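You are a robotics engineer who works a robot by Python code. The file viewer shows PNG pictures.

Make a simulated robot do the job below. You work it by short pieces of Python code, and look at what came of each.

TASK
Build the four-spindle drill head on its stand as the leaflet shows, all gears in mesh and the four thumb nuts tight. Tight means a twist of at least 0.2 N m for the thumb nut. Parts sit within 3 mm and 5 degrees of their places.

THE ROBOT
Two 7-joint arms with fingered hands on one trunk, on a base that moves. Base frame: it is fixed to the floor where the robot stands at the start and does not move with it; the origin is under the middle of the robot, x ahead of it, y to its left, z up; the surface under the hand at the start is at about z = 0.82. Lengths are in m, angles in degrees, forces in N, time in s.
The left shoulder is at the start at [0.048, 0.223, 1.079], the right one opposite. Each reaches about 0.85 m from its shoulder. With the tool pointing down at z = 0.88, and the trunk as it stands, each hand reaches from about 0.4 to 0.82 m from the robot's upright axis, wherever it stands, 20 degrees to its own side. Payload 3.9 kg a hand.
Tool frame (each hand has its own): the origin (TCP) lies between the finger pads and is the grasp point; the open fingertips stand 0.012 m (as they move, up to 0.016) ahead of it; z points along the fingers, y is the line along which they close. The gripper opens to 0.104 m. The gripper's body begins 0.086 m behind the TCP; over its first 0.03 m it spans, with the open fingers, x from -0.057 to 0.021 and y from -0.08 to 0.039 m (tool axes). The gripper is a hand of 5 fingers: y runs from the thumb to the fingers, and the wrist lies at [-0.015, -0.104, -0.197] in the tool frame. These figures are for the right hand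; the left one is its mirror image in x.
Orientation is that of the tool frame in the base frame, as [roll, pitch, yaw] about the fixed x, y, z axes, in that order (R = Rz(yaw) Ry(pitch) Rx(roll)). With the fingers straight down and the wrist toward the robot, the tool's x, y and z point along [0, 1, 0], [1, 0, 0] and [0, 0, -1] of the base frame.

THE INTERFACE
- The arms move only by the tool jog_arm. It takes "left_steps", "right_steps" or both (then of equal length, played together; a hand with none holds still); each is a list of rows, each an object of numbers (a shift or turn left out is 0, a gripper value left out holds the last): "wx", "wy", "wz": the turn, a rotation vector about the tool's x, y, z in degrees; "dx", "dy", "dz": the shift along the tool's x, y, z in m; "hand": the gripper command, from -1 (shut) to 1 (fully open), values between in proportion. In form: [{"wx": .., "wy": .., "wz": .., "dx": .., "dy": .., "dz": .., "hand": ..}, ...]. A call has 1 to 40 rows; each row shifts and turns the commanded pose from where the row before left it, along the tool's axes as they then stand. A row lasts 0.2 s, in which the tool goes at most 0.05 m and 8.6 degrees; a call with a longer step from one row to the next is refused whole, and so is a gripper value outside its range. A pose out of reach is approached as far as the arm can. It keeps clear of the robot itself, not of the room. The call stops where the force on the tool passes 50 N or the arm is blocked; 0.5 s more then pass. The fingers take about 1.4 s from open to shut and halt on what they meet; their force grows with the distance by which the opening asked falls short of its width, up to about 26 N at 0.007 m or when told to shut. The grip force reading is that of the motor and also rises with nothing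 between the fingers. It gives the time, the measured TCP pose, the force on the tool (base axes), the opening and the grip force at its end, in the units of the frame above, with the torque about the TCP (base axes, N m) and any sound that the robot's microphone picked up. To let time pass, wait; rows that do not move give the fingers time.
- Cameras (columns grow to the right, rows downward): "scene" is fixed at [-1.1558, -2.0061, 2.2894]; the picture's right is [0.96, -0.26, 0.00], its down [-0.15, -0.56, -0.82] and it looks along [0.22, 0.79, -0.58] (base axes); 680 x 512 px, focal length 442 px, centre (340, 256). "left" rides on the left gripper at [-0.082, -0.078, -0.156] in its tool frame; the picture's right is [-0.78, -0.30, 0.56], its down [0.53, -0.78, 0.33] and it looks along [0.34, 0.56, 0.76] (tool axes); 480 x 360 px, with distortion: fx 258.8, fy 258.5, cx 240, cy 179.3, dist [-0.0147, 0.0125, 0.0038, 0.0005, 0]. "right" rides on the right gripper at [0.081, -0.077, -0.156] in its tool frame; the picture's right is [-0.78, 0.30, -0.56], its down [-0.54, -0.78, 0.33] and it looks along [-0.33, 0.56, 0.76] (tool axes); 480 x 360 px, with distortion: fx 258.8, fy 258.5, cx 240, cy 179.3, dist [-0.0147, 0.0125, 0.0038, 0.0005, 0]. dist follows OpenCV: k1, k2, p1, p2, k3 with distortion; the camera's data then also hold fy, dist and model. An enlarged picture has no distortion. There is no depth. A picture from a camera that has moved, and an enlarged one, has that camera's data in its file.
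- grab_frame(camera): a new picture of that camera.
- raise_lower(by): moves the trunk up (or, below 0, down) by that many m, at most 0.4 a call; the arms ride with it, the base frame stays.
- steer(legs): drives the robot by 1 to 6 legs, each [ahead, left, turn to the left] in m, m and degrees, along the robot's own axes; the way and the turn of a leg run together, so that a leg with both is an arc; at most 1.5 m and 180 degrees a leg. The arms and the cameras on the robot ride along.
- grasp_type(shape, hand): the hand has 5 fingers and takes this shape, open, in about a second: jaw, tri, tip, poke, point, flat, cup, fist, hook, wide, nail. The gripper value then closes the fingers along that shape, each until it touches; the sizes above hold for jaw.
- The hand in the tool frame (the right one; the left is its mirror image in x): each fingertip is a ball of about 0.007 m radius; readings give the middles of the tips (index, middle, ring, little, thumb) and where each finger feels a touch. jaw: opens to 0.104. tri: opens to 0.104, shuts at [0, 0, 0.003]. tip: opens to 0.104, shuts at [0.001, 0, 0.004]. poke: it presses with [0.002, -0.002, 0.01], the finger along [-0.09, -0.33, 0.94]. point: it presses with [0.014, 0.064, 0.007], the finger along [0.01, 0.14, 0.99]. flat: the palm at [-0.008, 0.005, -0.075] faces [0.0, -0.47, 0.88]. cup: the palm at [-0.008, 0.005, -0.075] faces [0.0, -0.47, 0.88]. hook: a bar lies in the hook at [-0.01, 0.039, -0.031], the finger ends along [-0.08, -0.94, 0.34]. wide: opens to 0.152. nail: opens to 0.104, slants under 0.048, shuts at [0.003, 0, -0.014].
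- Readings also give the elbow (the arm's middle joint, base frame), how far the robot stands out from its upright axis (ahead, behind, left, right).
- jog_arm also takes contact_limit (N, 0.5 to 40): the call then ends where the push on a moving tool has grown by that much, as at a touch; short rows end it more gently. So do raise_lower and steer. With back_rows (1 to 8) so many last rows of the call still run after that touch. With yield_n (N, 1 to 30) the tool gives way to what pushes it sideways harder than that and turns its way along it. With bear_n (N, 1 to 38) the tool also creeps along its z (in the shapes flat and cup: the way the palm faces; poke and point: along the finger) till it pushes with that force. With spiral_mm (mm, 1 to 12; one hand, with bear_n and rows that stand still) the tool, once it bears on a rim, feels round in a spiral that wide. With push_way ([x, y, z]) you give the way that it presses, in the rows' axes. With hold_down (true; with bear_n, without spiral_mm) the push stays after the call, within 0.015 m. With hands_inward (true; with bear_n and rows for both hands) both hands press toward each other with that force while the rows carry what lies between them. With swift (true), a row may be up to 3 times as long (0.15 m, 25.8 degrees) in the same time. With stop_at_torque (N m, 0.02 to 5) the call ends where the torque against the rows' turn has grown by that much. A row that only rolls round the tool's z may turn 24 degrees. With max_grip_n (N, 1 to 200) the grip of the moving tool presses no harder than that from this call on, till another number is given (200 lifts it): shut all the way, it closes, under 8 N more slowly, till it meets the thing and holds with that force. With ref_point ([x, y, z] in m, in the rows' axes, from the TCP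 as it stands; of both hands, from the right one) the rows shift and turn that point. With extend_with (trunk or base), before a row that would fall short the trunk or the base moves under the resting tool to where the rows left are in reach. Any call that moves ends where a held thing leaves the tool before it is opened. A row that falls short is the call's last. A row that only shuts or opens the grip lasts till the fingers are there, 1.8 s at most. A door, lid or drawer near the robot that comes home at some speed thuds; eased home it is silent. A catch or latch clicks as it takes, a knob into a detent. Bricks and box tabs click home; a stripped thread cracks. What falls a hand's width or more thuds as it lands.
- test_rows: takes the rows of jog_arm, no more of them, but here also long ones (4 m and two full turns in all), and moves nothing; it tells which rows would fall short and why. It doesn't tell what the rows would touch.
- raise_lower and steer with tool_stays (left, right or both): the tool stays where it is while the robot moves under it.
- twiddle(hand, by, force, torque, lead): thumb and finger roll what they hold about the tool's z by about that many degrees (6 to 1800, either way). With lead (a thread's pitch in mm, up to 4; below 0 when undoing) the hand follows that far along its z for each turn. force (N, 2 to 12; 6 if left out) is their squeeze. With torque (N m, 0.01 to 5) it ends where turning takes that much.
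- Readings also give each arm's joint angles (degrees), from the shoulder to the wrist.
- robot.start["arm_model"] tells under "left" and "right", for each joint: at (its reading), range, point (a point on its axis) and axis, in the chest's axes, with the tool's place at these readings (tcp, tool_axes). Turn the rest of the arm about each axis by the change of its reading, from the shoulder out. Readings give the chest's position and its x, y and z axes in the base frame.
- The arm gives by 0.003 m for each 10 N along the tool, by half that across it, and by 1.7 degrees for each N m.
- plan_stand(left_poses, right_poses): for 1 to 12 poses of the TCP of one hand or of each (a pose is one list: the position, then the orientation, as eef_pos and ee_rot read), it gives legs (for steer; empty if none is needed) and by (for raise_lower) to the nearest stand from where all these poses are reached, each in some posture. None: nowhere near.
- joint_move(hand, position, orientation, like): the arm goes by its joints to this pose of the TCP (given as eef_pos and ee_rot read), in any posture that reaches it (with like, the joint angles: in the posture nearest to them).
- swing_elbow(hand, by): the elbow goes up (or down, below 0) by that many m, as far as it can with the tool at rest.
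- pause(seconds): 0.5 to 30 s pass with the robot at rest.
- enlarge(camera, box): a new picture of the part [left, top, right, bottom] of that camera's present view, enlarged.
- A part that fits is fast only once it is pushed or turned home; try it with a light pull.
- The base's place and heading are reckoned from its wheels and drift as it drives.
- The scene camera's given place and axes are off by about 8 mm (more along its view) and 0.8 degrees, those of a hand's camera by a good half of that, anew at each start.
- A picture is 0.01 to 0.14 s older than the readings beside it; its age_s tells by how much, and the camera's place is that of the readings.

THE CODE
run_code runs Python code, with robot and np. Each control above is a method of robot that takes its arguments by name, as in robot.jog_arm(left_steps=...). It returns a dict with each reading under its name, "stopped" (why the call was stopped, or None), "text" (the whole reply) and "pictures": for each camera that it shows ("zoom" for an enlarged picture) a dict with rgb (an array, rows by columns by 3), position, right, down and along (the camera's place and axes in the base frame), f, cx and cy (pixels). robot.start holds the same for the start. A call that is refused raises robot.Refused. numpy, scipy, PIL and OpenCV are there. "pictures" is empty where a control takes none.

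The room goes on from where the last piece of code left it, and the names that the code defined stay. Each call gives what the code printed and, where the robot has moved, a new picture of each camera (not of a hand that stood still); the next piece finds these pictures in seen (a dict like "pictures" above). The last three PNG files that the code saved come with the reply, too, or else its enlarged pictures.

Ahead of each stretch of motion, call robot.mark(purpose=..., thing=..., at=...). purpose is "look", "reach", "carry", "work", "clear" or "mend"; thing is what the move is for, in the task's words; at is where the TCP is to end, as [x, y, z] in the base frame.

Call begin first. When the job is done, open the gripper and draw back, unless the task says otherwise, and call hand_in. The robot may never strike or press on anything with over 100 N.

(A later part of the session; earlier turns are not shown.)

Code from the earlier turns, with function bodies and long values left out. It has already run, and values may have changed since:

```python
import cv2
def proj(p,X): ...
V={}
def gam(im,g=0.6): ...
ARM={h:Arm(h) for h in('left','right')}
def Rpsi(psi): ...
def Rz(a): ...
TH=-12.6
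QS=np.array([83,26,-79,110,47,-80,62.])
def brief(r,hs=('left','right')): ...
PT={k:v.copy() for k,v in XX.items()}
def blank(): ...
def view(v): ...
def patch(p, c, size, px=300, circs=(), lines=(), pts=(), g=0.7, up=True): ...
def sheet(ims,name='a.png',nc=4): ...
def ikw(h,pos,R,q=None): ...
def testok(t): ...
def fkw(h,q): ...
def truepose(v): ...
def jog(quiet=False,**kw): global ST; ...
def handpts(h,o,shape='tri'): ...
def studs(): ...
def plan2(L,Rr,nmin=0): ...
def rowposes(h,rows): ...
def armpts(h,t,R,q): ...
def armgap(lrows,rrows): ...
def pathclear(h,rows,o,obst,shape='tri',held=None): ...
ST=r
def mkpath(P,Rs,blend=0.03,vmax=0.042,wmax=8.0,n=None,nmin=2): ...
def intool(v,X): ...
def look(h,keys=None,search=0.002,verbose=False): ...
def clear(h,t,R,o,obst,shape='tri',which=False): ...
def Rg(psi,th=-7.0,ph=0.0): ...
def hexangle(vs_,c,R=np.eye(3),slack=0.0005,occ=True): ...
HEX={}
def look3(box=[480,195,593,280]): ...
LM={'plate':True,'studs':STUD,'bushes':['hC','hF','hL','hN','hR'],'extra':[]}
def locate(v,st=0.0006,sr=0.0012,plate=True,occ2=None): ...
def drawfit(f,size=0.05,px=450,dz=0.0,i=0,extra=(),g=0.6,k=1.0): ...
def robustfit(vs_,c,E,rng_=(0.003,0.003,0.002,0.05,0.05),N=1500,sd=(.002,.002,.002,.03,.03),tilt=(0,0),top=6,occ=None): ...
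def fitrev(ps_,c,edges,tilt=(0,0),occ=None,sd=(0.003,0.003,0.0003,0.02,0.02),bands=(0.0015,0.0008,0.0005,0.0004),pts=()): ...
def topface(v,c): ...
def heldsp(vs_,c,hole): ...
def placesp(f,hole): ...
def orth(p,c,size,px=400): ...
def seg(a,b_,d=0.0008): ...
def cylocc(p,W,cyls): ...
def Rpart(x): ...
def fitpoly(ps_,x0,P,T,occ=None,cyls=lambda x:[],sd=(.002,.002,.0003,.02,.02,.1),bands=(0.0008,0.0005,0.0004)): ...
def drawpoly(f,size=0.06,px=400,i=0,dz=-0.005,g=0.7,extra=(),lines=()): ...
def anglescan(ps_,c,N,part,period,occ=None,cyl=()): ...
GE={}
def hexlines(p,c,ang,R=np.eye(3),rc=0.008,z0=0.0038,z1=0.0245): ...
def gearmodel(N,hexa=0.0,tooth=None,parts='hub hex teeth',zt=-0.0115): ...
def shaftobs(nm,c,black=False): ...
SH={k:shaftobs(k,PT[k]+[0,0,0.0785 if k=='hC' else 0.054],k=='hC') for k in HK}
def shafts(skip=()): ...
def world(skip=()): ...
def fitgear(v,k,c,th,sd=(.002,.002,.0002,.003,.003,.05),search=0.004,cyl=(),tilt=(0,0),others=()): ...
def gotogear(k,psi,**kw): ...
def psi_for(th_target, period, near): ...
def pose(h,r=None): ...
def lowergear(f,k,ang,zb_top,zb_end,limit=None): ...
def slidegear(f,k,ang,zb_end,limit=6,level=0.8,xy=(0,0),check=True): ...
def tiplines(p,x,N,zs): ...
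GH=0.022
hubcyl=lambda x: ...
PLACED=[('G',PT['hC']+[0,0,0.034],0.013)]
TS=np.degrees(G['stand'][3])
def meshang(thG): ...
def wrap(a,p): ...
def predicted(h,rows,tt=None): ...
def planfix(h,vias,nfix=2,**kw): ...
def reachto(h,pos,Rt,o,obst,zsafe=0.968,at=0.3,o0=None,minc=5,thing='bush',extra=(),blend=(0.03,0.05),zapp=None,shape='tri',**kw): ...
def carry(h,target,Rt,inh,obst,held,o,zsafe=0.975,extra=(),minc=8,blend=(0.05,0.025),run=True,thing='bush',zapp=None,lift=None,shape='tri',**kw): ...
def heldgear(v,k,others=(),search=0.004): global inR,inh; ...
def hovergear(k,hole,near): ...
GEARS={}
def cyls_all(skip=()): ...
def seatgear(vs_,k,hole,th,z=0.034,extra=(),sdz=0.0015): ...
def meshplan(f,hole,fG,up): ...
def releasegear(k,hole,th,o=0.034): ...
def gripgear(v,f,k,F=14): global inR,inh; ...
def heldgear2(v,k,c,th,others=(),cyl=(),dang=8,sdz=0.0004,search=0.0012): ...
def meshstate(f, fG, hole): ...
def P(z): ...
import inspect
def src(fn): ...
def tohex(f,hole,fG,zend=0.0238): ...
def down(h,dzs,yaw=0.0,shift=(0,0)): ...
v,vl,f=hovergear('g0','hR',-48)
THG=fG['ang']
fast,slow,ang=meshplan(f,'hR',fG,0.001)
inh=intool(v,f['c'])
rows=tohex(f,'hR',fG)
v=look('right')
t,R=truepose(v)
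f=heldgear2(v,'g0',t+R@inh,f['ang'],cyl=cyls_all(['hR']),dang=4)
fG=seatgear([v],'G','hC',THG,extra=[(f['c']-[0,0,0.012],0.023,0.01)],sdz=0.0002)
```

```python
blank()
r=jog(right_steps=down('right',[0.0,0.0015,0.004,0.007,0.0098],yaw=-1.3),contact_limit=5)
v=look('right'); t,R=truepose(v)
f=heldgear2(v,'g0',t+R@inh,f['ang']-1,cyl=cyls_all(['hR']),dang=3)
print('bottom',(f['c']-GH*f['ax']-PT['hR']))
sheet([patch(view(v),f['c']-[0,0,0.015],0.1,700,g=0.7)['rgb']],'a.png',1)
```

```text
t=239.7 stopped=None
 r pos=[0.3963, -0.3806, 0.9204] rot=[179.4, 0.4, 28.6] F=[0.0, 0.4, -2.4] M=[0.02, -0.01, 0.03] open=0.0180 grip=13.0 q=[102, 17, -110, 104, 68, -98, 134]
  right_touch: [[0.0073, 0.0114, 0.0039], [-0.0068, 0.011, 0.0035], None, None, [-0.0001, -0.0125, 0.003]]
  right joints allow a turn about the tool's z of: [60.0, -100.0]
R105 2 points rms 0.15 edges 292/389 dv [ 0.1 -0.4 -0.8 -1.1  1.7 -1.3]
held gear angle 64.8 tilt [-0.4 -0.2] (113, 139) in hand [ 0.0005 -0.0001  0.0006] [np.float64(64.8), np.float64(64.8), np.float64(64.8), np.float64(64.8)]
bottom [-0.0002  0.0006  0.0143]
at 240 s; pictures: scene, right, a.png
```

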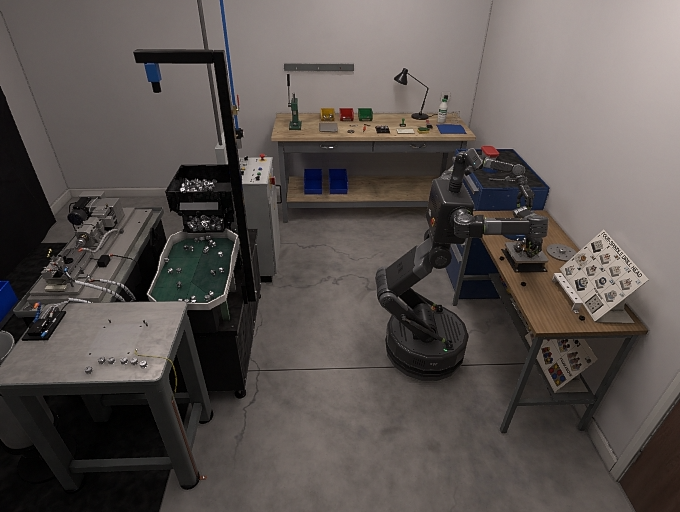

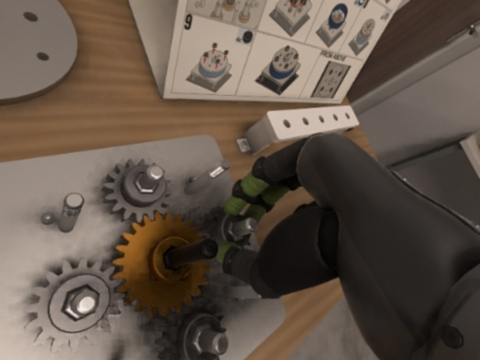

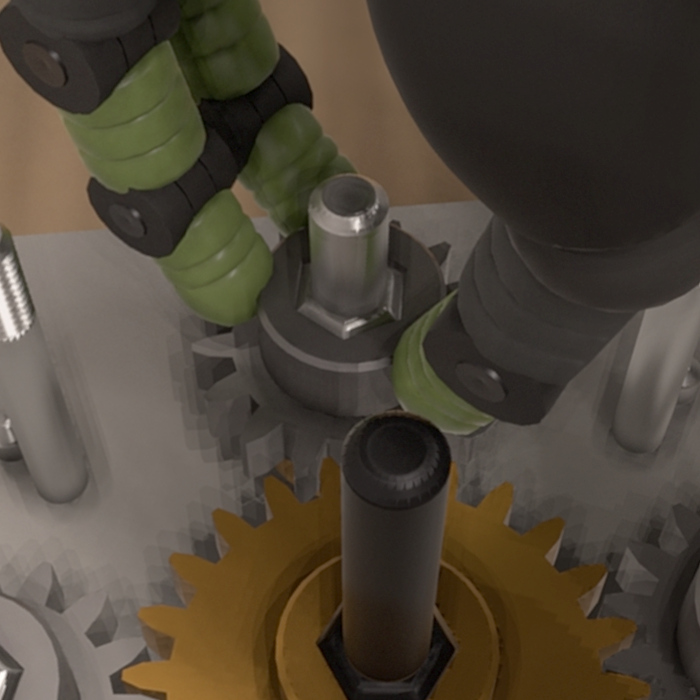

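```python
blank()
fs=releasegear('g0','hR',f['ang'],o=0.034)
vR=[k for k in V if k.startswith('R')][-1]; vL=[k for k in V if k.startswith('L')][-1]
sheet([patch(view(vR),PT['hC']+[0,0,0.02],0.2,900,g=0.7)['rgb']],'a.png',1)
print(LM.keys()); print({k:(v_ if k!='extra' else len(v_)) for k,v_ in LM.items()})
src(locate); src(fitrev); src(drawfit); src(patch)
```

```text
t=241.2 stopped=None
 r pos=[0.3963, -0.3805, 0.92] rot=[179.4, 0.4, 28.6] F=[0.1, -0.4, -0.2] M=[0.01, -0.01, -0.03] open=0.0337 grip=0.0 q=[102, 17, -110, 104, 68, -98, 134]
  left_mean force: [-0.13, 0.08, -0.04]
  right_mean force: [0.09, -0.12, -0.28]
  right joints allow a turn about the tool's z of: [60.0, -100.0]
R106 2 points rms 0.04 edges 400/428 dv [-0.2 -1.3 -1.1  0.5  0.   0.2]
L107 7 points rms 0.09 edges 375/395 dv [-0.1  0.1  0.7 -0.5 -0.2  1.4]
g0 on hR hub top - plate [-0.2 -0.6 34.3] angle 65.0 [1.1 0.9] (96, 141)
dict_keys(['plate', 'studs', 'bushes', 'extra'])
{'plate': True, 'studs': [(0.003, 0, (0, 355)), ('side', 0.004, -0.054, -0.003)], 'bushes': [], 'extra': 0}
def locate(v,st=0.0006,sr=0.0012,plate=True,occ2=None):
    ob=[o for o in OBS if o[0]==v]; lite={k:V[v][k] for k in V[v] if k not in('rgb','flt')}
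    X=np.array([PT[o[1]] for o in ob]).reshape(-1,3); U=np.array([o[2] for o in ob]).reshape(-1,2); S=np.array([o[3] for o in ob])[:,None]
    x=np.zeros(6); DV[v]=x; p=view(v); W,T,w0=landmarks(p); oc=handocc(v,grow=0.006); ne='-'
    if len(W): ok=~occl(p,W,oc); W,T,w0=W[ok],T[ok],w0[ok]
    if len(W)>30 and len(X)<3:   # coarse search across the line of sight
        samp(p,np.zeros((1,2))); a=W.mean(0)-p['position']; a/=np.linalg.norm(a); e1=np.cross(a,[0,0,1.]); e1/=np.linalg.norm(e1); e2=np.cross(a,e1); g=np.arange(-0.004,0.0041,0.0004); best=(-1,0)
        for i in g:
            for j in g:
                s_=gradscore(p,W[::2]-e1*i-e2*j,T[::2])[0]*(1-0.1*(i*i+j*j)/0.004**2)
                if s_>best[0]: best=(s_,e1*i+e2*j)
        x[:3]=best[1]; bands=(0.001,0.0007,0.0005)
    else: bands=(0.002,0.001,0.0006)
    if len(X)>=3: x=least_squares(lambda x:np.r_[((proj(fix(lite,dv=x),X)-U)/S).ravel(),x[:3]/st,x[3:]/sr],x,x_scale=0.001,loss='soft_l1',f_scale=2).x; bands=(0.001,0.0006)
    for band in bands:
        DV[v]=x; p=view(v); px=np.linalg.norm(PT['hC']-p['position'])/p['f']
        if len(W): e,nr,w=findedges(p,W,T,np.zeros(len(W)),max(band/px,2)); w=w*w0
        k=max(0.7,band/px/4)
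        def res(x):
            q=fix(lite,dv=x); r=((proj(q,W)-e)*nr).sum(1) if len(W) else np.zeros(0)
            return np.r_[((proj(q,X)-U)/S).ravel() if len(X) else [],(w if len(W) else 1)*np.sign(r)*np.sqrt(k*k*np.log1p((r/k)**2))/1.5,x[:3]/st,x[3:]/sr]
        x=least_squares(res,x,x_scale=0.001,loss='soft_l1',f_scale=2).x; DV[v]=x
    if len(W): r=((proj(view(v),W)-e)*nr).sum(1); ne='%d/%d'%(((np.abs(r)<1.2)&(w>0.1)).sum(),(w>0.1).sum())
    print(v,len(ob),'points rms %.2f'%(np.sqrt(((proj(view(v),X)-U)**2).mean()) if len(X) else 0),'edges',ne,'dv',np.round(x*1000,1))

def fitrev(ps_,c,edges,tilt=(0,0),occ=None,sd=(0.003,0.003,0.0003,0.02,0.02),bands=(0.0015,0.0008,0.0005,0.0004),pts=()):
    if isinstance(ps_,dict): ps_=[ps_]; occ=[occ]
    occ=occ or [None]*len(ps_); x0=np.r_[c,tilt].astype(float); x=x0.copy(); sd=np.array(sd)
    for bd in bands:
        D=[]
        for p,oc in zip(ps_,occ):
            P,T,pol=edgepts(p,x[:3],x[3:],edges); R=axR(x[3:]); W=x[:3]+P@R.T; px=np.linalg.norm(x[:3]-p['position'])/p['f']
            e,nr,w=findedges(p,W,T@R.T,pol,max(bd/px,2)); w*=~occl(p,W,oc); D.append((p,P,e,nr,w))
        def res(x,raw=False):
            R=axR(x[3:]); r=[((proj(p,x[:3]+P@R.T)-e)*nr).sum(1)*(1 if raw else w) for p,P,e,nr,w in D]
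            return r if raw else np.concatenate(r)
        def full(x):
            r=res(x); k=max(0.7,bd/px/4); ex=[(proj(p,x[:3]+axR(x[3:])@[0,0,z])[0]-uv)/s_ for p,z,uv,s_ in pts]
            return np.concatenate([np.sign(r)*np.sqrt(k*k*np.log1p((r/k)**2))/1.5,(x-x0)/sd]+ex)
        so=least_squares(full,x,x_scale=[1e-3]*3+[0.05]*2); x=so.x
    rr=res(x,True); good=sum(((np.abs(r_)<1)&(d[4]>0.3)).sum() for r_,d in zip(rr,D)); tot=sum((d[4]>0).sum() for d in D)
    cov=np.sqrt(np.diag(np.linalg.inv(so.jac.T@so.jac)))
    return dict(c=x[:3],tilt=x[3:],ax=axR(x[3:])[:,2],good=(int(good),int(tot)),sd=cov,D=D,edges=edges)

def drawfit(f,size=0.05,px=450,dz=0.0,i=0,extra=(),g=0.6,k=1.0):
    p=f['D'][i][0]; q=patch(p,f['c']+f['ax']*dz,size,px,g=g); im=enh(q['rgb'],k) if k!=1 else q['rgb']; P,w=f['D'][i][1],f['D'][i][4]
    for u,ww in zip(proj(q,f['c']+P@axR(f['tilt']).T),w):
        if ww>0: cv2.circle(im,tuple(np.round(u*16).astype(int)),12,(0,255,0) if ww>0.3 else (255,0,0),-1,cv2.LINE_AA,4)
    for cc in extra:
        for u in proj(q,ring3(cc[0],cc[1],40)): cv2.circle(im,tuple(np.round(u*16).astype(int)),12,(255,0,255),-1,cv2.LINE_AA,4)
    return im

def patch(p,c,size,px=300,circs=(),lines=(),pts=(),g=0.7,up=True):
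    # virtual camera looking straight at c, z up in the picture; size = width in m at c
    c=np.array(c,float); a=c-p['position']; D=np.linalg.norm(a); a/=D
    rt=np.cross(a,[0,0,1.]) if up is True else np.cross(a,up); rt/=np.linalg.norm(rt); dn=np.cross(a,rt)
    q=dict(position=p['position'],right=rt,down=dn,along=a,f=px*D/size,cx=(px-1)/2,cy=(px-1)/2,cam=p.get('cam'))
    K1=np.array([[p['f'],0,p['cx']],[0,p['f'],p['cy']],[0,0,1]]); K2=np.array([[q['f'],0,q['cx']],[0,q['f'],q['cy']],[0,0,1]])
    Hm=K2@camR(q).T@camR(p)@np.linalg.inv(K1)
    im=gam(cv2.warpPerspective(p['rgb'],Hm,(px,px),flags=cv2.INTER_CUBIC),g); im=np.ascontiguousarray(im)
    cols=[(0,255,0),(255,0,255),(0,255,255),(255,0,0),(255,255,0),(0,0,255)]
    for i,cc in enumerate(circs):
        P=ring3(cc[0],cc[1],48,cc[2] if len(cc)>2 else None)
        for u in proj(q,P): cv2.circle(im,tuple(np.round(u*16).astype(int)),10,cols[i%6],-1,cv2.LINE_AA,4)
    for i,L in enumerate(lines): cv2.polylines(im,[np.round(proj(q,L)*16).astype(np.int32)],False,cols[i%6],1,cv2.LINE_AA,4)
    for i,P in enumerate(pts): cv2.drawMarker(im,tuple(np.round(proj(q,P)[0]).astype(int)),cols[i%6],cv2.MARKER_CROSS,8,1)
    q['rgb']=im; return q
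at 241 s; pictures: scene, right, a.png
```

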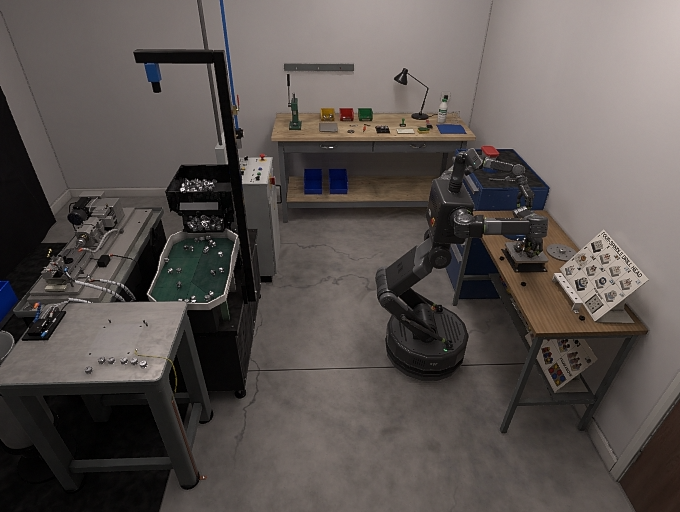

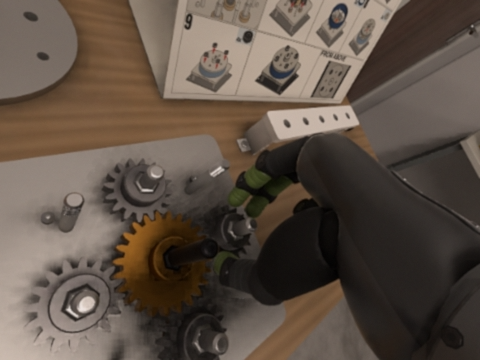

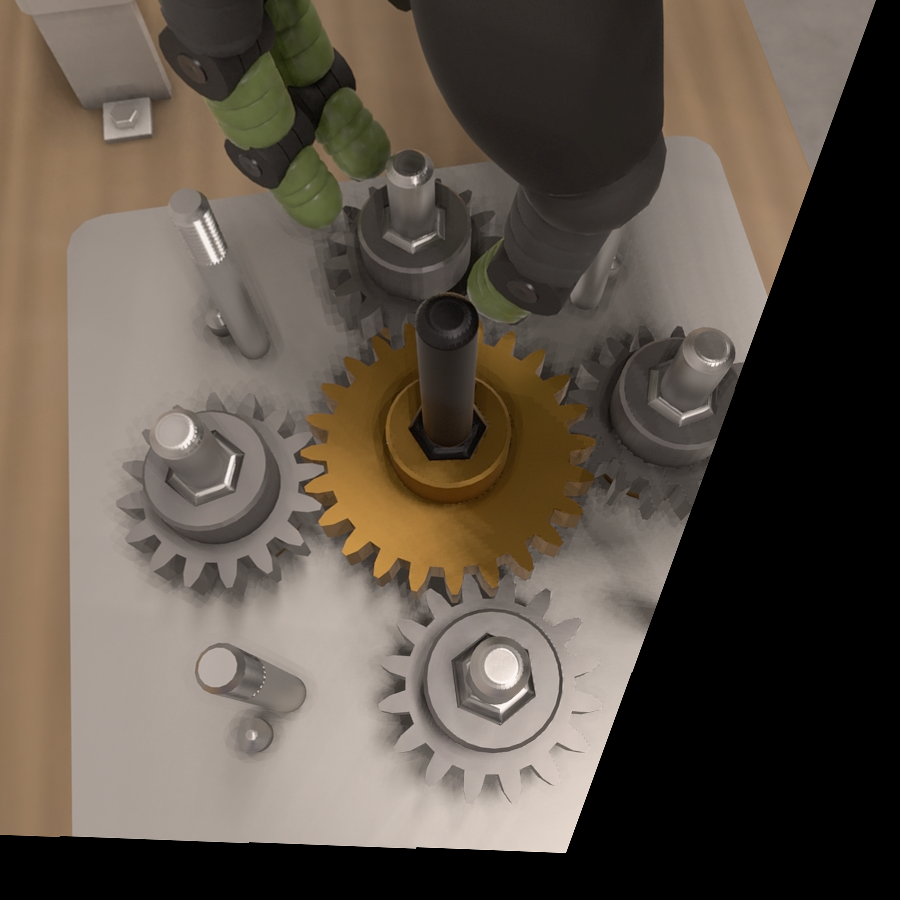

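```python
blank()
p=view('R101')
im=gam(p['rgb'],0.7); H_,W_=im.shape[:2]; print(im.shape)
crop=im[0:int(H_*0.36),int(W_*0.3):int(W_*0.9)]
from PIL import Image
Image.fromarray(crop).resize((1400,int(1400*crop.shape[0]/crop.shape[1]))).save('b.png')
ims=[]
for vv,az in (('R101',45),('R106',45),('R88',135),('R95',135),('R96',225),('L93',45),('L93',135),('R92',225)):
    c=PT['hC']+Rz(TS+az)@[0.0745,0,0]
    ims.append(patch(view(vv),c+[0,0,0.003],0.03,340,circs=[(c,0.003),(PT['hC'],0.078)],g=0.7)['rgb'])
sheet(ims,'a.png',4)
```

```text
(1449, 1938, 3)
at 241 s; pictures: b.png, a.png
```

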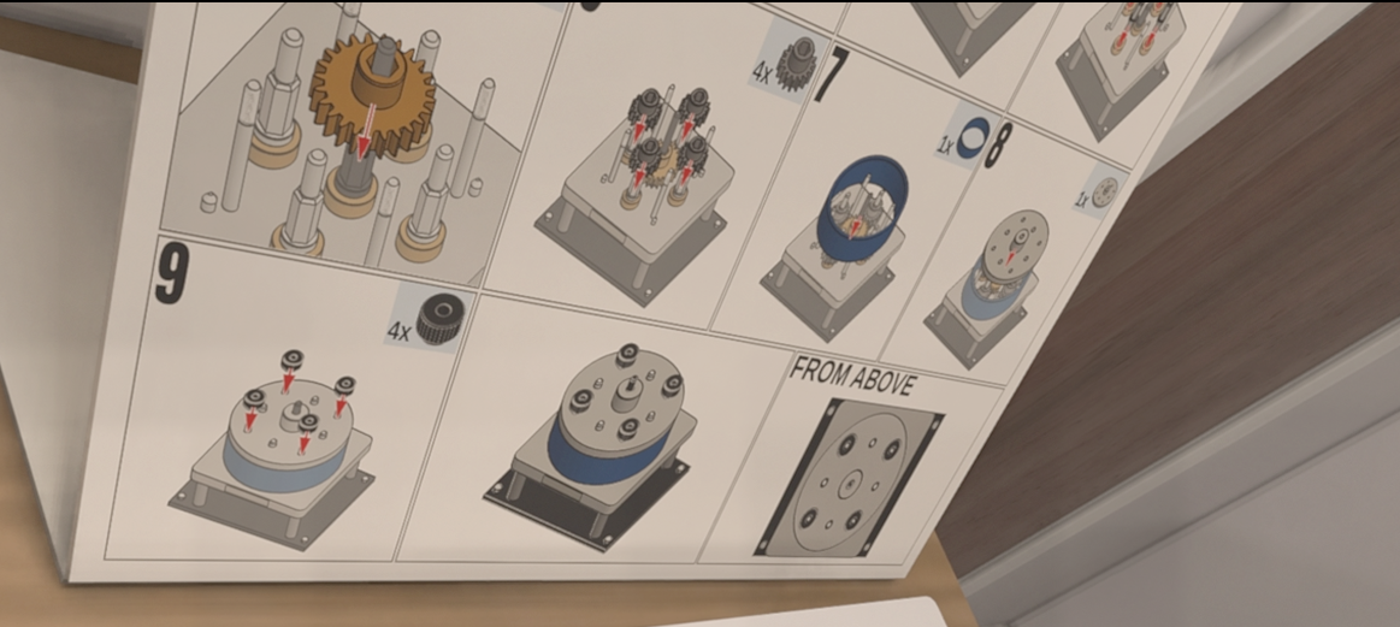

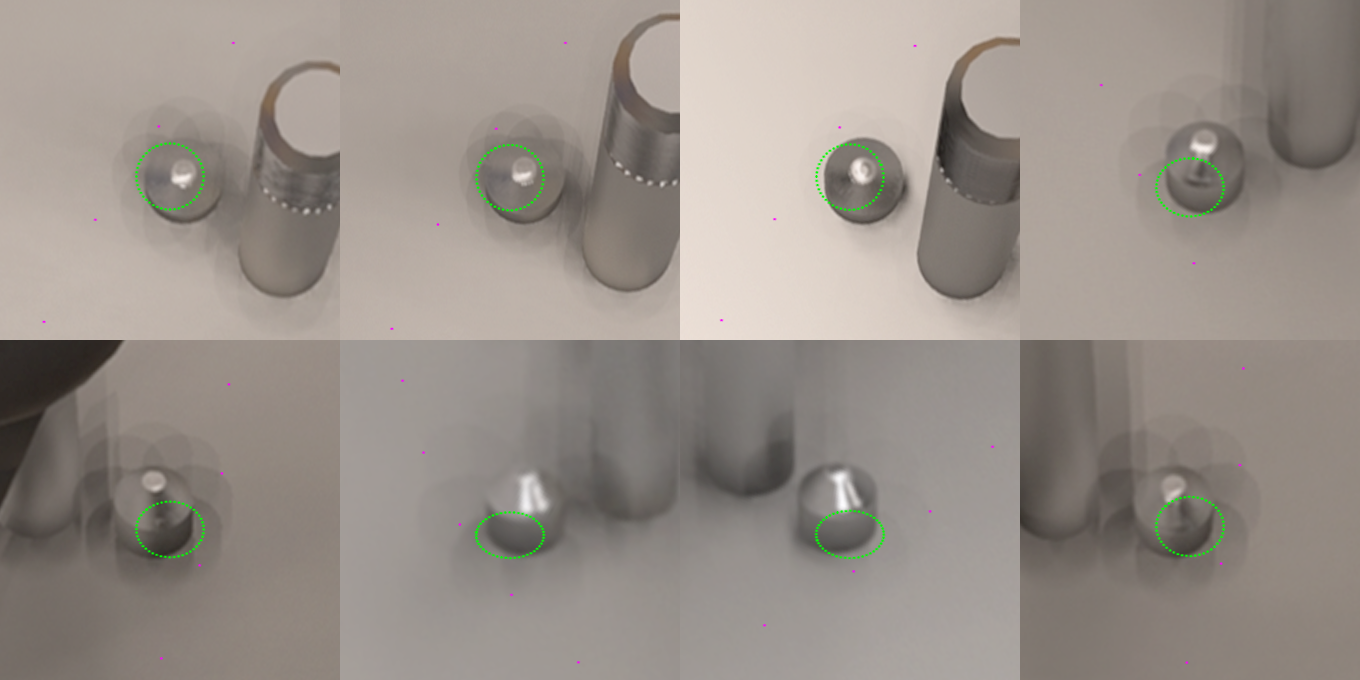

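```python
blank()
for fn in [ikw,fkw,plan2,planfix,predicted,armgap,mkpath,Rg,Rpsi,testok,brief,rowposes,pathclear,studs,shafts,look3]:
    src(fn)
print({k:ST[k] for k in ST if 'chest' in k or 'joint' in k or 'elbow' in k})
```

```text
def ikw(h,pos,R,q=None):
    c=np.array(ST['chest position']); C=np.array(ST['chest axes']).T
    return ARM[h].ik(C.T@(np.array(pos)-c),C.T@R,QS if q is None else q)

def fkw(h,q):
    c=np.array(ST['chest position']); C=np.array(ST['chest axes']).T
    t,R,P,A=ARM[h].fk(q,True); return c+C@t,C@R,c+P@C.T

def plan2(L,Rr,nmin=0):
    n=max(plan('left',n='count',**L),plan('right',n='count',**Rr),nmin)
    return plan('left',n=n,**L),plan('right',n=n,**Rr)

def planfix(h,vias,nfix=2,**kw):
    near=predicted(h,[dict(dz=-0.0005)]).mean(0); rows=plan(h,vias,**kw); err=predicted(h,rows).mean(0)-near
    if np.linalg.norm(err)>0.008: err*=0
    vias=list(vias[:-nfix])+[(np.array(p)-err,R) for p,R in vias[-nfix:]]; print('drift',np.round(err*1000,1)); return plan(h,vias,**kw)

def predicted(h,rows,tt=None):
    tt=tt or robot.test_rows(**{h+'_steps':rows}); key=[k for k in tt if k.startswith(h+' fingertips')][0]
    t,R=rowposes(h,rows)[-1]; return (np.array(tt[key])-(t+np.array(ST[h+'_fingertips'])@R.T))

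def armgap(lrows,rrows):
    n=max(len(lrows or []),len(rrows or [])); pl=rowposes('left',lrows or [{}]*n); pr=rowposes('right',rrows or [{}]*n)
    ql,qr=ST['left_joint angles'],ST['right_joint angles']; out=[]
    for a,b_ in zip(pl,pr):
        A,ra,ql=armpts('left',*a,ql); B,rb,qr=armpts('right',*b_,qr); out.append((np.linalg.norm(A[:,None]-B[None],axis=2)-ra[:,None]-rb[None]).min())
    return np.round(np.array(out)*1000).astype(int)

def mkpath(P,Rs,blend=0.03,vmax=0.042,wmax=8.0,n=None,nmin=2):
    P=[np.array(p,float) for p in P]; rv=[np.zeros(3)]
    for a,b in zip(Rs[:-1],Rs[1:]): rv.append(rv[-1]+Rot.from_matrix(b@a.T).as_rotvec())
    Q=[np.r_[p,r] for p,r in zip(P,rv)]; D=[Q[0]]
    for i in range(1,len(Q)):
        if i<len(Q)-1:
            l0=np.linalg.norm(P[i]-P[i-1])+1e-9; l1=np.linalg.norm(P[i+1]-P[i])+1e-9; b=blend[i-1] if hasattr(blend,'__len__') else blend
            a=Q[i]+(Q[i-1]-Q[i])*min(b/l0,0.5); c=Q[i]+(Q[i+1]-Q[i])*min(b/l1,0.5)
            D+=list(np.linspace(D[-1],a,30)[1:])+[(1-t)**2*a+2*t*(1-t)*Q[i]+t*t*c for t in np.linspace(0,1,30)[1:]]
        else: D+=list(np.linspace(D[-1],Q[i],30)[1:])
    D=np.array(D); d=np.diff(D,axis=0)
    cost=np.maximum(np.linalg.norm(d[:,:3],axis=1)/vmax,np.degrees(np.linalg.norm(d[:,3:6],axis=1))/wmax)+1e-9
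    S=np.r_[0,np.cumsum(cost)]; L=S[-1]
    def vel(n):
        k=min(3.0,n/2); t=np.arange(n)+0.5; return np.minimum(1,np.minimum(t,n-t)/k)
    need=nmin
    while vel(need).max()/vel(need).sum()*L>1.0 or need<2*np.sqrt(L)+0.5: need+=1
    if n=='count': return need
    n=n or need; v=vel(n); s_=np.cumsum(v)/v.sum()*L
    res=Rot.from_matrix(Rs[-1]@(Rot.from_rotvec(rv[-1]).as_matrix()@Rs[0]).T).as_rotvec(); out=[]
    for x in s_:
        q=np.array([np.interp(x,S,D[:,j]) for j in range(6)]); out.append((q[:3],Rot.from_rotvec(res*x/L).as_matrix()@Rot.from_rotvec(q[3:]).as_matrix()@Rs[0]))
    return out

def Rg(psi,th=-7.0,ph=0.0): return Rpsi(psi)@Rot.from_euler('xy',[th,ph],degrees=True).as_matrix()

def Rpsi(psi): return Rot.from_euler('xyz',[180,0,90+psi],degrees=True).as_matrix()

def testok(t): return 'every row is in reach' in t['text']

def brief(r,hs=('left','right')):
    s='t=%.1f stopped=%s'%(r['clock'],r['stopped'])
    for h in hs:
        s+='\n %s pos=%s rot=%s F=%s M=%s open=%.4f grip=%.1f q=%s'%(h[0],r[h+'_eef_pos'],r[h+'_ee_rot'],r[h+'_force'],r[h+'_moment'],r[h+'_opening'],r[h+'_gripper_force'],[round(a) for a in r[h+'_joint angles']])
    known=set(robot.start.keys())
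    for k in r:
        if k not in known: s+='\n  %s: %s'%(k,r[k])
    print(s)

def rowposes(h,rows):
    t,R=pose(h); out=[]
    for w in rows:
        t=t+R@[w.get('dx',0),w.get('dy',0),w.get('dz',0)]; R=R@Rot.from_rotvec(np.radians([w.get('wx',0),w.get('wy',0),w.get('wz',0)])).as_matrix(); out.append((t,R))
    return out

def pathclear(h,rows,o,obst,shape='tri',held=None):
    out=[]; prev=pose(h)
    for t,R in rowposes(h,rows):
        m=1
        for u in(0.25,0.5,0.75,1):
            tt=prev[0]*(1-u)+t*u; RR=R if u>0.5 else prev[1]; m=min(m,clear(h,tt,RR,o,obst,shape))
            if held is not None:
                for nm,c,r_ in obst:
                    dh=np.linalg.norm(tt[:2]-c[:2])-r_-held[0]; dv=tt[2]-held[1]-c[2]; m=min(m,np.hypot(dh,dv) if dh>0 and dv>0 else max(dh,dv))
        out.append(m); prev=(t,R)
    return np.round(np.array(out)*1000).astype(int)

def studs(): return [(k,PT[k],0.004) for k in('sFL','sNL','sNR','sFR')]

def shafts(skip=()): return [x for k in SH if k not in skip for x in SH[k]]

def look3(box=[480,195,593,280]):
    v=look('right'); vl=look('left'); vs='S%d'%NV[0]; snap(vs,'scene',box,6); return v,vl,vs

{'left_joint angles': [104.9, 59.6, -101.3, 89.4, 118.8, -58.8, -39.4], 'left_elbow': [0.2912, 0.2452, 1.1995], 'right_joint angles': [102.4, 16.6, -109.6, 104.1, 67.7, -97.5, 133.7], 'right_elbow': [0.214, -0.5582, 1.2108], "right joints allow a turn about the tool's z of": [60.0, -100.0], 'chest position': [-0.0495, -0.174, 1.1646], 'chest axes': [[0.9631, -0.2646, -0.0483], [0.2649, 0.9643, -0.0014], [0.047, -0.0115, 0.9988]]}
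at 241 s; pictures: a.png
```

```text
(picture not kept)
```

```python
blank()
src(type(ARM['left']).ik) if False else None
import types
print(type(ARM['left']), [m for m in dir(ARM['left']) if not m.startswith('__')])
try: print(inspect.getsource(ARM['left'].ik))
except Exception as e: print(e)
print(np.array(QS).shape, robot.start['arm_model']['left'])
print(SH, PLACED)
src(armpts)
```

```text
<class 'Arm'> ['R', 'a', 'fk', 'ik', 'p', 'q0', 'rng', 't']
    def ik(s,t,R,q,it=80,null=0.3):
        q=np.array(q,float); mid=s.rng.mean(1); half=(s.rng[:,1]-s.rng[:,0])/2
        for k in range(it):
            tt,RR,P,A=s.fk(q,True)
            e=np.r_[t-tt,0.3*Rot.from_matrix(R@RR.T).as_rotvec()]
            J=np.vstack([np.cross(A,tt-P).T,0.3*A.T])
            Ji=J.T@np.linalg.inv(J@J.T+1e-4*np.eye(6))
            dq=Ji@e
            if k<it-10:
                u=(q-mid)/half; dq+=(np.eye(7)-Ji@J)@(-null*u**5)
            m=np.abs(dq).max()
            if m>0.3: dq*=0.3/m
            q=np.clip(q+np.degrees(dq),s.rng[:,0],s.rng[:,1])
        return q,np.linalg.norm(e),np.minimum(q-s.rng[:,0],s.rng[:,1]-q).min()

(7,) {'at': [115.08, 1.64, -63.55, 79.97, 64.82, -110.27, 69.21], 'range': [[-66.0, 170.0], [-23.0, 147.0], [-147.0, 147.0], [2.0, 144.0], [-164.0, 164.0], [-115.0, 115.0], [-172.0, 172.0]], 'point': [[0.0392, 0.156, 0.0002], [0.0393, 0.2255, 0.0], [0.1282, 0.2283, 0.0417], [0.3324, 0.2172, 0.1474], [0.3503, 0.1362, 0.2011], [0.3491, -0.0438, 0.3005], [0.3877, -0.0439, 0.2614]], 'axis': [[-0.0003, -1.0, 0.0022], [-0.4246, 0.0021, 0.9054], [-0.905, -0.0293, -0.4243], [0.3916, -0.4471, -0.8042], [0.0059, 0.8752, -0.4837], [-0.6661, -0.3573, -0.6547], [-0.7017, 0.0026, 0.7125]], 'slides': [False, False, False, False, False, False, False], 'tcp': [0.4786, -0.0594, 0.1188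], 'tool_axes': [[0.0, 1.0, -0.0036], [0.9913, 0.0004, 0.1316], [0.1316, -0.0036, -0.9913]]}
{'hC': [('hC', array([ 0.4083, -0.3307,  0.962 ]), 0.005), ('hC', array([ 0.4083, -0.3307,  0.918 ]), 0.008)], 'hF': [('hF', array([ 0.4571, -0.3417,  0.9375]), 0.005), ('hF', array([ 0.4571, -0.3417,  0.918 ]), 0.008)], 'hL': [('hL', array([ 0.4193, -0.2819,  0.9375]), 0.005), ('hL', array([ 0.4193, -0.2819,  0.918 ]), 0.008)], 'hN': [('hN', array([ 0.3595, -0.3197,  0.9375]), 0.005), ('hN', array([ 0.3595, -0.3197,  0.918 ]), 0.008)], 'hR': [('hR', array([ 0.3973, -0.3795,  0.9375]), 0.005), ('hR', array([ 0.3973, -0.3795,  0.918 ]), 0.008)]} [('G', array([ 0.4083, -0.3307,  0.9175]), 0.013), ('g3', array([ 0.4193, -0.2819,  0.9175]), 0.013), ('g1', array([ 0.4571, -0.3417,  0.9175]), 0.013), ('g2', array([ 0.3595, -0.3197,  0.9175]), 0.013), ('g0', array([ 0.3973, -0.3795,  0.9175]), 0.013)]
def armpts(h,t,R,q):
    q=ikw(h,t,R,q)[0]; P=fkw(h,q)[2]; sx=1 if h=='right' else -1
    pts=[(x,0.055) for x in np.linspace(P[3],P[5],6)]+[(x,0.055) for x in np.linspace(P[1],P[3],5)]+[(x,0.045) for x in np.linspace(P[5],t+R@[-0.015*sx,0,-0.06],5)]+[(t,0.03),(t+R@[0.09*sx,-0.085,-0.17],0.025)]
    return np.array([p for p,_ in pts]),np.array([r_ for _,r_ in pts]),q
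at 241 s; pictures: a.png
```

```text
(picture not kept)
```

```python
blank()
RH=0.0375
gearobs=[(k,PT[k]+[0,0,0.022],0.0225) for k in('hF','hL','hN','hR')]
obS=studs()+shafts()+PLACED+gearobs
def ringposes(c,psi,tilt,depth=0.005,ph=0,dpsi=(0,0)):
    # c: centre of the ring's top; TCP on the wall, depth under the top
    out={}
    for h,ps,dp in(('right',psi,dpsi[0]),('left',psi-180,dpsi[1])):
        u=np.array([np.cos(np.radians(ps)),np.sin(np.radians(ps)),0]); out[h]=(c-0.0805*u-[0,0,depth],Rg(ps+dp,-tilt,ph if h=='right' else -ph))
    return out
cP=PT['hC']+[0,0,RH]
for tilt in(0,10,20):
    for shape in('tri','tip'):
        row=[]
        for rel in np.arange(15,80,2.5):
            P=ringposes(cP,TH+rel,tilt)
            row.append('%g:%d/%d'%(rel,1000*min(clear('right',*P['right'],o,obS,shape) for o in(0.004,0.016)),1000*min(clear('left',*P['left'],o,obS,shape) for o in(0.004,0.016))))
        print(tilt,shape,' '.join(row))
def ikdz(h,t,R,dz,q): return ikw(h,t-[0,0,dz],R,q)
for dz in(0,-0.06,-0.12):
  for tilt in(0,15):
    for name,c in(('pick',PT['ring']),('place',cP),('high',cP+[0,0,0.075])):
        row=[]
        for rel in (22.5,45,67.5,90,112.5):
            P=ringposes(c,TH+rel,tilt)
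            a=ikdz('right',*P['right'],dz,[100,35,-105,100,80,-45,20]); b_=ikdz('left',*P['left'],dz,ST['left_joint angles'])
            row.append('%g: R %.0f/%.0f L %.0f/%.0f'%(rel,a[1]*1000,a[2],b_[1]*1000,b_[2]))
        print(dz,tilt,name,' | '.join(row))
```

```text
0 tri 15:-9/-9 17.5:-7/-7 20:-4/-5 22.5:-2/-3 25:0/-1 27.5:-2/-2 30:-5/-5 32.5:-7/-7 35:-9/-9 37.5:-10/-10 40:-8/-8 42.5:-5/-5 45:-3/-3 47.5:-5/-5 50:-8/-8 52.5:-10/-10 55:-9/-9 57.5:-7/-7 60:-5/-5 62.5:-2/-2 65:-1/0 67.5:-3/-2 70:-5/-5 72.5:-7/-7 75:-9/-9 77.5:-11/-10
0 tip 15:-3/0 17.5:-1/0 20:0/1 22.5:1/2 25:0/4 27.5:-1/4 30:-3/1 32.5:-4/0 35:-4/-3 37.5:-4/-5 40:-4/-8 42.5:-7/-11 45:-10/-9 47.5:-11/-7 50:-8/-4 52.5:-5/-4 55:-3/-4 57.5:0/-4 60:1/-3 62.5:4/-1 65:4/0 67.5:2/1 70:1/0 72.5:0/-1 75:0/-3 77.5:-2/-4
10 tri 15:-5/-6 17.5:-3/-5 20:-1/-3 22.5:0/-1 25:0/0 27.5:-3/-3 30:-5/-5 32.5:-8/-8 35:-10/-10 37.5:-11/-11 40:-8/-8 42.5:-5/-5 45:-3/-3 47.5:-6/-6 50:-8/-8 52.5:-11/-11 55:-10/-10 57.5:-7/-7 60:-5/-5 62.5:-2/-2 65:0/0 67.5:-1/0 70:-3/-2 72.5:-5/-3 75:-6/-5 77.5:-8/-6
10 tip 15:-1/1 17.5:0/2 20:2/3 22.5:3/4 25:2/5 27.5:0/3 30:0/1 32.5:-1/-1 35:-1/-3 37.5:-2/-6 40:-4/-8 42.5:-7/-11 45:-10/-10 47.5:-11/-7 50:-8/-4 52.5:-6/-2 55:-3/-1 57.5:0/-1 60:1/0 62.5:4/1 65:5/2 67.5:4/3 70:3/1 72.5:2/0 75:1/-1 77.5:0/-2
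20 tri 15:-1/-2 17.5:0/0 20:0/0 22.5:1/1 25:0/0 27.5:-3/-3 30:-5/-5 32.5:-8/-8 35:-10/-10 37.5:-11/-11 40:-9/-8 42.5:-6/-6 45:-3/-3 47.5:-6/-6 50:-9/-9 52.5:-11/-11 55:-10/-10 57.5:-7/-7 60:-5/-5 62.5:-2/-2 65:0/0 67.5:1/1 70:0/0 72.5:-1/-1 75:-2/-2 77.5:-3/-2
20 tip 15:0/2 17.5:2/4 20:3/6 22.5:5/6 25:6/6 27.5:4/3 30:3/1 32.5:2/-1 35:0/-3 37.5:-2/-6 40:-5/-9 42.5:-8/-11 45:-10/-10 47.5:-11/-7 50:-9/-5 52.5:-6/-2 55:-3/0 57.5:-1/2 60:1/3 62.5:4/4 65:6/6 67.5:6/5 70:6/3 72.5:4/1 75:2/0 77.5:1/0
0 0 pick 22.5: R 0/12 L 38/2 | 45: R 0/20 L 16/5 | 67.5: R 0/22 L 0/18 | 90: R 0/14 L 0/33 | 112.5: R 53/0 L 0/52
0 0 place 22.5: R 0/14 L 18/2 | 45: R 0/21 L 0/19 | 67.5: R 0/35 L 0/34 | 90: R 0/42 L 0/47 | 112.5: R 0/28 L 0/33
0 0 high 22.5: R 0/13 L 17/0 | 45: R 0/21 L 0/15 | 67.5: R 0/34 L 0/30 | 90: R 0/37 L 0/42 | 112.5: R 0/24 L 0/32
0 15 pick 22.5: R 0/15 L 91/0 | 45: R 0/27 L 58/0 | 67.5: R 0/30 L 12/4 | 90: R 0/20 L 0/26 | 112.5: R 42/0 L 0/48
0 15 place 22.5: R 0/6 L 52/0 | 45: R 0/15 L 0/9 | 67.5: R 0/33 L 0/31 | 90: R 0/41 L 0/49 | 112.5: R 0/23 L 0/28
0 15 high 22.5: R 0/4 L 62/0 | 45: R 0/13 L 0/6 | 67.5: R 0/31 L 0/28 | 90: R 0/38 L 0/47 | 112.5: R 0/20 L 0/26
-0.06 0 pick 22.5: R 0/12 L 36/0 | 45: R 0/21 L 11/0 | 67.5: R 0/23 L 0/15 | 90: R 0/16 L 0/30 | 112.5: R 46/0 L 0/47
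-0.06 0 place 22.5: R 0/13 L 17/0 | 45: R 0/20 L 0/16 | 67.5: R 0/34 L 0/31 | 90: R 0/38 L 0/43 | 112.5: R 0/25 L 0/32
-0.06 0 high 22.5: R 0/16 L 31/0 | 45: R 0/23 L 0/11 | 67.5: R 0/36 L 0/26 | 90: R 0/33 L 0/38 | 112.5: R 0/20 L 0/34
-0.06 15 pick 22.5: R 0/15 L 103/0 | 45: R 0/27 L 60/0 | 67.5: R 0/31 L 3/0 | 90: R 0/22 L 0/24 | 112.5: R 31/0 L 0/48
-0.06 15 place 22.5: R 0/4 L 59/0 | 45: R 0/13 L 0/7 | 67.5: R 0/31 L 0/29 | 90: R 0/39 L 0/47 | 112.5: R 0/21 L 0/26
-0.06 15 high 22.5: R 0/5 L 80/0 | 45: R 0/14 L 0/3 | 67.5: R 0/32 L 0/25 | 90: R 0/35 L 0/43 | 112.5: R 0/17 L 0/27
-0.12 0 pick 22.5: R 0/12 L 50/0 | 45: R 0/21 L 23/0 | 67.5: R 0/23 L 0/12 | 90: R 0/16 L 0/26 | 112.5: R 43/0 L 0/42
-0.12 0 place 22.5: R 0/15 L 25/0 | 45: R 0/22 L 0/12 | 67.5: R 0/36 L 0/27 | 90: R 0/34 L 0/39 | 112.5: R 0/21 L 0/34
-0.12 0 high 22.5: R 0/20 L 55/0 | 45: R 0/27 L 0/5 | 67.5: R 0/39 L 0/22 | 90: R 0/29 L 0/34 | 112.5: R 0/16 L 0/38
-0.12 15 pick 22.5: R 0/15 L 125/0 | 45: R 0/27 L 78/0 | 67.5: R 0/31 L 6/0 | 90: R 0/23 L 0/22 | 112.5: R 26/0 L 0/46
-0.12 15 place 22.5: R 0/4 L 75/0 | 45: R 0/13 L 0/4 | 67.5: R 0/31 L 0/26 | 90: R 0/35 L 0/44 | 112.5: R 0/18 L 0/27
-0.12 15 high 22.5: R 0/8 L 101/0 | 45: R 0/17 L 20/0 | 67.5: R 0/34 L 0/22 | 90: R 0/31 L 0/39 | 112.5: R 0/13 L 0/30
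at 241 s; pictures: a.png
```

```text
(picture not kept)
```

```python
blank()
for tilt in(25,30,35,40):
    dep=0.003+0.0095*np.sin(np.radians(tilt))
    for shape in('tri','tip'):
        row=[]
        for rel in list(np.arange(60,81,2.5))+list(np.arange(100,121,2.5)):
            P=ringposes(cP,TH+rel,tilt,dep)
            row.append('%g:%d/%d'%(rel,1000*min(clear('right',*P['right'],o,obS,shape) for o in(0.004,0.016)),1000*min(clear('left',*P['left'],o,obS,shape) for o in(0.004,0.016))))
        print(tilt,shape,' '.join(row))
    P=ringposes(cP,TH+70,tilt,dep); print(clear('right',*P['right'],0.016,obS,'tri',which=True))
for tilt in(25,30,35):
    for name,c in(('pick',PT['ring']),('pickhigh',PT['ring']+[0,0,0.12]),('place',cP),('high',cP+[0,0,0.075])):
        row=[]
        for rel in (67.5,75,82,90,97,105,112.5):
            P=ringposes(c,TH+rel,tilt)
            a=ikdz('right',*P['right'],0,[100,35,-105,100,80,-45,20]); b_=ikdz('left',*P['left'],0,ST['left_joint angles'])
            row.append('%g: R %.0f/%.0f L %.0f/%.0f'%(rel,a[1]*1000,a[2],b_[1]*1000,b_[2]))
        print(tilt,name,' | '.join(row))
```

```text
25 tri 60:-5/-5 62.5:-2/-2 65:0/0 67.5:1/1 70:0/0 72.5:0/0 75:-1/-1 77.5:-2/-2 80:-3/-3 100:-3/-3 102.5:-2/-2 105:-1/-1 107.5:0/0 110:0/0 112.5:1/1 115:0/0 117.5:-2/-2 120:-5/-5
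25 tip 60:1/3 62.5:4/5 65:6/5 67.5:6/5 70:5/3 72.5:4/2 75:2/0 77.5:1/0 80:0/-2 100:-1/0 102.5:0/1 105:0/2 107.5:2/4 110:3/5 112.5:5/6 115:5/6 117.5:5/4 120:3/1
(np.float64(0.0003), 'g0', array([-0.009,  0.017,  0.001]))
30 tri 60:-4/-4 62.5:-1/-2 65:0/0 67.5:2/2 70:0/0 72.5:0/0 75:-1/-1 77.5:-2/-2 80:-2/-2 100:-2/-2 102.5:-2/-2 105:-1/-1 107.5:0/0 110:1/1 112.5:2/2 115:0/0 117.5:-2/-1 120:-5/-4
30 tip 60:2/5 62.5:4/7 65:7/6 67.5:6/5 70:5/4 72.5:4/2 75:3/1 77.5:1/0 80:0/-1 100:-1/0 102.5:0/1 105:1/3 107.5:2/4 110:4/5 112.5:5/6 115:6/7 117.5:7/4 120:5/1
(np.float64(0.001), 'g0', array([-0.009,  0.014,  0.004]))
35 tri 60:-3/-3 62.5:0/-1 65:1/1 67.5:2/2 70:1/1 72.5:0/0 75:-1/-1 77.5:-1/-1 80:-2/-2 100:-2/-2 102.5:-1/-1 105:-1/-1 107.5:0/0 110:1/1 112.5:3/3 115:1/1 117.5:-1/0 120:-3/-3
35 tip 60:2/6 62.5:5/8 65:8/6 67.5:7/5 70:5/4 72.5:4/3 75:3/1 77.5:2/0 80:0/-1 100:-1/0 102.5:0/2 105:1/3 107.5:3/4 110:4/5 112.5:5/7 115:6/8 117.5:8/5 120:6/2
(np.float64(0.0014), 'g0', array([-0.009,  0.014,  0.004]))
40 tri 60:-1/-1 62.5:0/0 65:3/3 67.5:3/3 70:1/1 72.5:0/0 75:0/0 77.5:-1/-1 80:-1/-1 100:-1/-1 102.5:-1/-1 105:0/0 107.5:0/0 110:2/2 112.5:3/3 115:2/3 117.5:0/0 120:-2/-1
40 tip 60:3/7 62.5:6/8 65:8/6 67.5:7/5 70:5/4 72.5:4/3 75:3/1 77.5:2/0 80:1/0 100:0/1 102.5:0/2 105:2/3 107.5:3/4 110:4/5 112.5:5/7 115:6/8 117.5:8/6 120:7/3
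(np.float64(0.0019), 'g0', array([-0.009,  0.014,  0.004]))
25 pick 67.5: R 0/34 L 32/2 | 75: R 0/31 L 13/3 | 82: R 0/27 L 0/10 | 90: R 0/21 L 0/20 | 97: R 0/14 L 0/26 | 105: R 19/0 L 0/34 | 112.5: R 49/0 L 0/41
25 pickhigh 67.5: R 0/35 L 35/0 | 75: R 0/33 L 0/0 | 82: R 0/30 L 0/10 | 90: R 0/25 L 0/18 | 97: R 0/19 L 0/25 | 105: R 0/9 L 0/32 | 112.5: R 28/2 L 0/40
25 place 67.5: R 0/33 L 0/28 | 75: R 0/41 L 0/34 | 82: R 0/47 L 0/41 | 90: R 0/38 L 0/50 | 97: R 0/32 L 0/42 | 105: R 0/25 L 0/34 | 112.5: R 0/18 L 0/27
25 high 67.5: R 0/30 L 0/26 | 75: R 0/38 L 0/33 | 82: R 0/44 L 0/39 | 90: R 0/36 L 0/47 | 97: R 0/30 L 0/39 | 105: R 0/23 L 0/31 | 112.5: R 0/16 L 0/24
30 pick 67.5: R 0/36 L 45/2 | 75: R 0/31 L 22/2 | 82: R 0/27 L 0/3 | 90: R 0/21 L 0/16 | 97: R 0/14 L 0/24 | 105: R 20/9 L 0/31 | 112.5: R 51/9 L 0/38
30 pickhigh 67.5: R 0/37 L 46/0 | 75: R 0/35 L 36/0 | 82: R 0/30 L 0/7 | 90: R 0/25 L 0/16 | 97: R 0/20 L 0/23 | 105: R 0/9 L 0/30 | 112.5: R 30/0 L 0/38
30 place 67.5: R 0/34 L 0/26 | 75: R 0/42 L 0/33 | 82: R 0/45 L 0/40 | 90: R 0/37 L 0/48 | 97: R 0/30 L 0/43 | 105: R 0/23 L 0/35 | 112.5: R 0/15 L 0/27
30 high 67.5: R 0/30 L 0/25 | 75: R 0/38 L 0/32 | 82: R 0/43 L 0/38 | 90: R 0/35 L 0/47 | 97: R 0/29 L 0/39 | 105: R 0/22 L 0/30 | 112.5: R 0/14 L 0/23
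35 pick 67.5: R 0/37 L 60/3 | 75: R 0/35 L 33/2 | 82: R 0/26 L 11/2 | 90: R 0/20 L 0/12 | 97: R 0/13 L 0/21 | 105: R 24/9 L 0/28 | 112.5: R 55/10 L 0/35
35 pickhigh 67.5: R 0/39 L 57/0 | 75: R 0/35 L 57/0 | 82: R 0/30 L 0/4 | 90: R 0/25 L 0/14 | 97: R 0/19 L 0/21 | 105: R 0/9 L 0/28 | 112.5: R 30/9 L 0/35
35 place 67.5: R 0/35 L 0/24 | 75: R 0/43 L 0/31 | 82: R 0/43 L 0/38 | 90: R 0/35 L 0/47 | 97: R 0/28 L 0/44 | 105: R 0/21 L 0/35 | 112.5: R 0/13 L 0/28
35 high 67.5: R 0/30 L 0/23 | 75: R 0/39 L 0/31 | 82: R 0/42 L 0/37 | 90: R 0/34 L 0/46 | 97: R 0/28 L 0/39 | 105: R 0/20 L 0/31 | 112.5: R 0/12 L 0/23
at 241 s; pictures: a.png
```

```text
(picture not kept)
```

```python
blank()
for tilt in(20,25,30):
  for fd in(0.005,0.0065):
    dep=fd-0.0035*np.cos(np.radians(tilt))+0.0095*np.sin(np.radians(tilt))
    for rel in(64,66,68):
        P=ringposes(cP,TH+rel,tilt,dep); s=''
        for h,shape in(('right','tip'),('left','tri')):
            s+=' | '+h+' '+' '.join('%s %.1f/%.1f'%((nm,)+tuple(1000*clear(h,*P[h],o,ob,shape) for o in(0.004,0.014))) for nm,ob in(('stud',studs()),('spin',shafts()),('hub',PLACED),('teeth',gearobs)))
        print(tilt,fd,round(dep,4),rel,s)
# check the finger model against the left camera's side view of the right hand
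p=view('L89'); t,R=truepose('R88'); Pm,Rm=handpts('right',0.0332,'tri'); W=t+Pm@R.T
q=patch(p,t+[0,0,0.02],0.12,800,g=0.7); im=q['rgb']
for w,r_ in zip(W[::2],Rm[::2]):
    u=proj(q,w)[0]; cv2.circle(im,tuple(np.round(u).astype(int)),int(r_*q['f']/np.linalg.norm(w-q['position'])),(255,0,255),1)
sheet([im],'a.png',1)
```

```text
20 0.005 0.005 64  | right stud 5.9/5.7 spin 16.2/14.9 hub 13.7/11.6 teeth 9.7/8.5 | left stud -1.1/-1.3 spin 8.5/6.5 hub 7.4/4.6 teeth 5.4/5.4
20 0.005 0.005 66  | right stud 8.0/7.8 spin 14.5/13.1 hub 12.2/10.0 teeth 8.5/7.5 | left stud 0.9/0.9 spin 7.0/5.0 hub 6.1/3.2 teeth 4.7/5.1
20 0.005 0.005 68  | right stud 10.1/9.8 spin 12.9/11.4 hub 10.7/8.4 teeth 7.4/6.7 | left stud 3.0/2.9 spin 5.6/3.5 hub 4.9/2.0 teeth 4.2/5.1
20 0.0065 0.0065 64  | right stud 5.8/5.5 spin 15.7/14.7 hub 13.2/11.2 teeth 8.8/7.4 | left stud -1.2/-1.4 spin 8.3/6.3 hub 6.8/4.2 teeth 4.2/3.9
20 0.0065 0.0065 66  | right stud 7.9/7.6 spin 14.4/13.0 hub 11.6/9.5 teeth 7.5/6.3 | left stud 0.9/0.7 spin 6.8/4.8 hub 5.6/2.9 teeth 3.4/3.6
20 0.0065 0.0065 68  | right stud 10.1/9.7 spin 12.7/11.2 hub 10.1/8.0 teeth 6.3/5.4 | left stud 3.0/2.8 spin 5.3/3.3 hub 4.4/1.6 teeth 2.8/3.6
25 0.005 0.0058 64  | right stud 6.5/6.0 spin 17.6/16.0 hub 14.3/12.1 teeth 9.7/8.9 | left stud -0.7/-1.0 spin 10.4/8.0 hub 8.0/5.1 teeth 5.4/5.7
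25 0.005 0.0058 66  | right stud 8.7/8.2 spin 16.0/14.3 hub 12.7/10.4 teeth 8.4/7.9 | left stud 1.4/1.1 spin 8.9/6.5 hub 6.7/3.8 teeth 4.7/5.5
25 0.005 0.0058 68  | right stud 10.9/10.3 spin 14.3/12.6 hub 11.2/8.8 teeth 7.3/7.0 | left stud 3.5/3.3 spin 7.5/5.1 hub 5.5/2.5 teeth 4.1/5.4
25 0.0065 0.0073 64  | right stud 6.4/5.9 spin 17.5/16.0 hub 13.9/11.8 teeth 8.8/7.7 | left stud -0.9/-1.1 spin 10.1/8.0 hub 7.5/4.8 teeth 4.2/4.3
25 0.0065 0.0073 66  | right stud 8.6/8.1 spin 15.8/14.2 hub 12.3/10.2 teeth 7.5/6.7 | left stud 1.3/1.0 spin 8.7/6.5 hub 6.2/3.4 teeth 3.4/4.0
25 0.0065 0.0073 68  | right stud 10.8/10.2 spin 14.2/12.6 hub 10.8/8.6 teeth 6.3/5.7 | left stud 3.4/3.1 spin 7.3/5.1 hub 5.0/2.0 teeth 2.8/3.9
30 0.005 0.0067 64  | right stud 7.5/6.6 spin 19.0/17.2 hub 14.8/12.5 teeth 9.7/9.2 | left stud 0.2/-0.4 spin 12.0/9.8 hub 8.6/5.7 teeth 5.3/6.1
30 0.005 0.0067 66  | right stud 9.7/8.8 spin 17.3/15.6 hub 13.2/10.9 teeth 8.4/8.2 | left stud 2.3/1.8 spin 10.6/8.3 hub 7.3/4.3 teeth 4.6/5.8
30 0.005 0.0067 68  | right stud 11.8/11.0 spin 15.7/13.9 hub 11.7/9.3 teeth 7.3/7.4 | left stud 4.5/3.9 spin 9.3/6.9 hub 6.1/3.0 teeth 4.1/5.7
30 0.0065 0.0082 64  | right stud 7.4/6.6 spin 19.0/17.1 hub 14.5/12.3 teeth 8.8/8.1 | left stud -0.0/-0.5 spin 12.0/9.7 hub 8.1/5.3 teeth 4.1/4.6
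30 0.0065 0.0082 66  | right stud 9.6/8.8 spin 17.3/15.5 hub 12.9/10.6 teeth 7.5/7.0 | left stud 2.1/1.6 spin 10.6/8.3 hub 6.8/3.9 teeth 3.3/4.3
30 0.0065 0.0082 68  | right stud 11.8/11.0 spin 15.7/13.9 hub 11.3/9.0 teeth 6.3/6.1 | left stud 4.3/3.7 spin 9.3/6.9 hub 5.6/2.6 teeth 2.7/4.2
at 241 s; pictures: a.png
```

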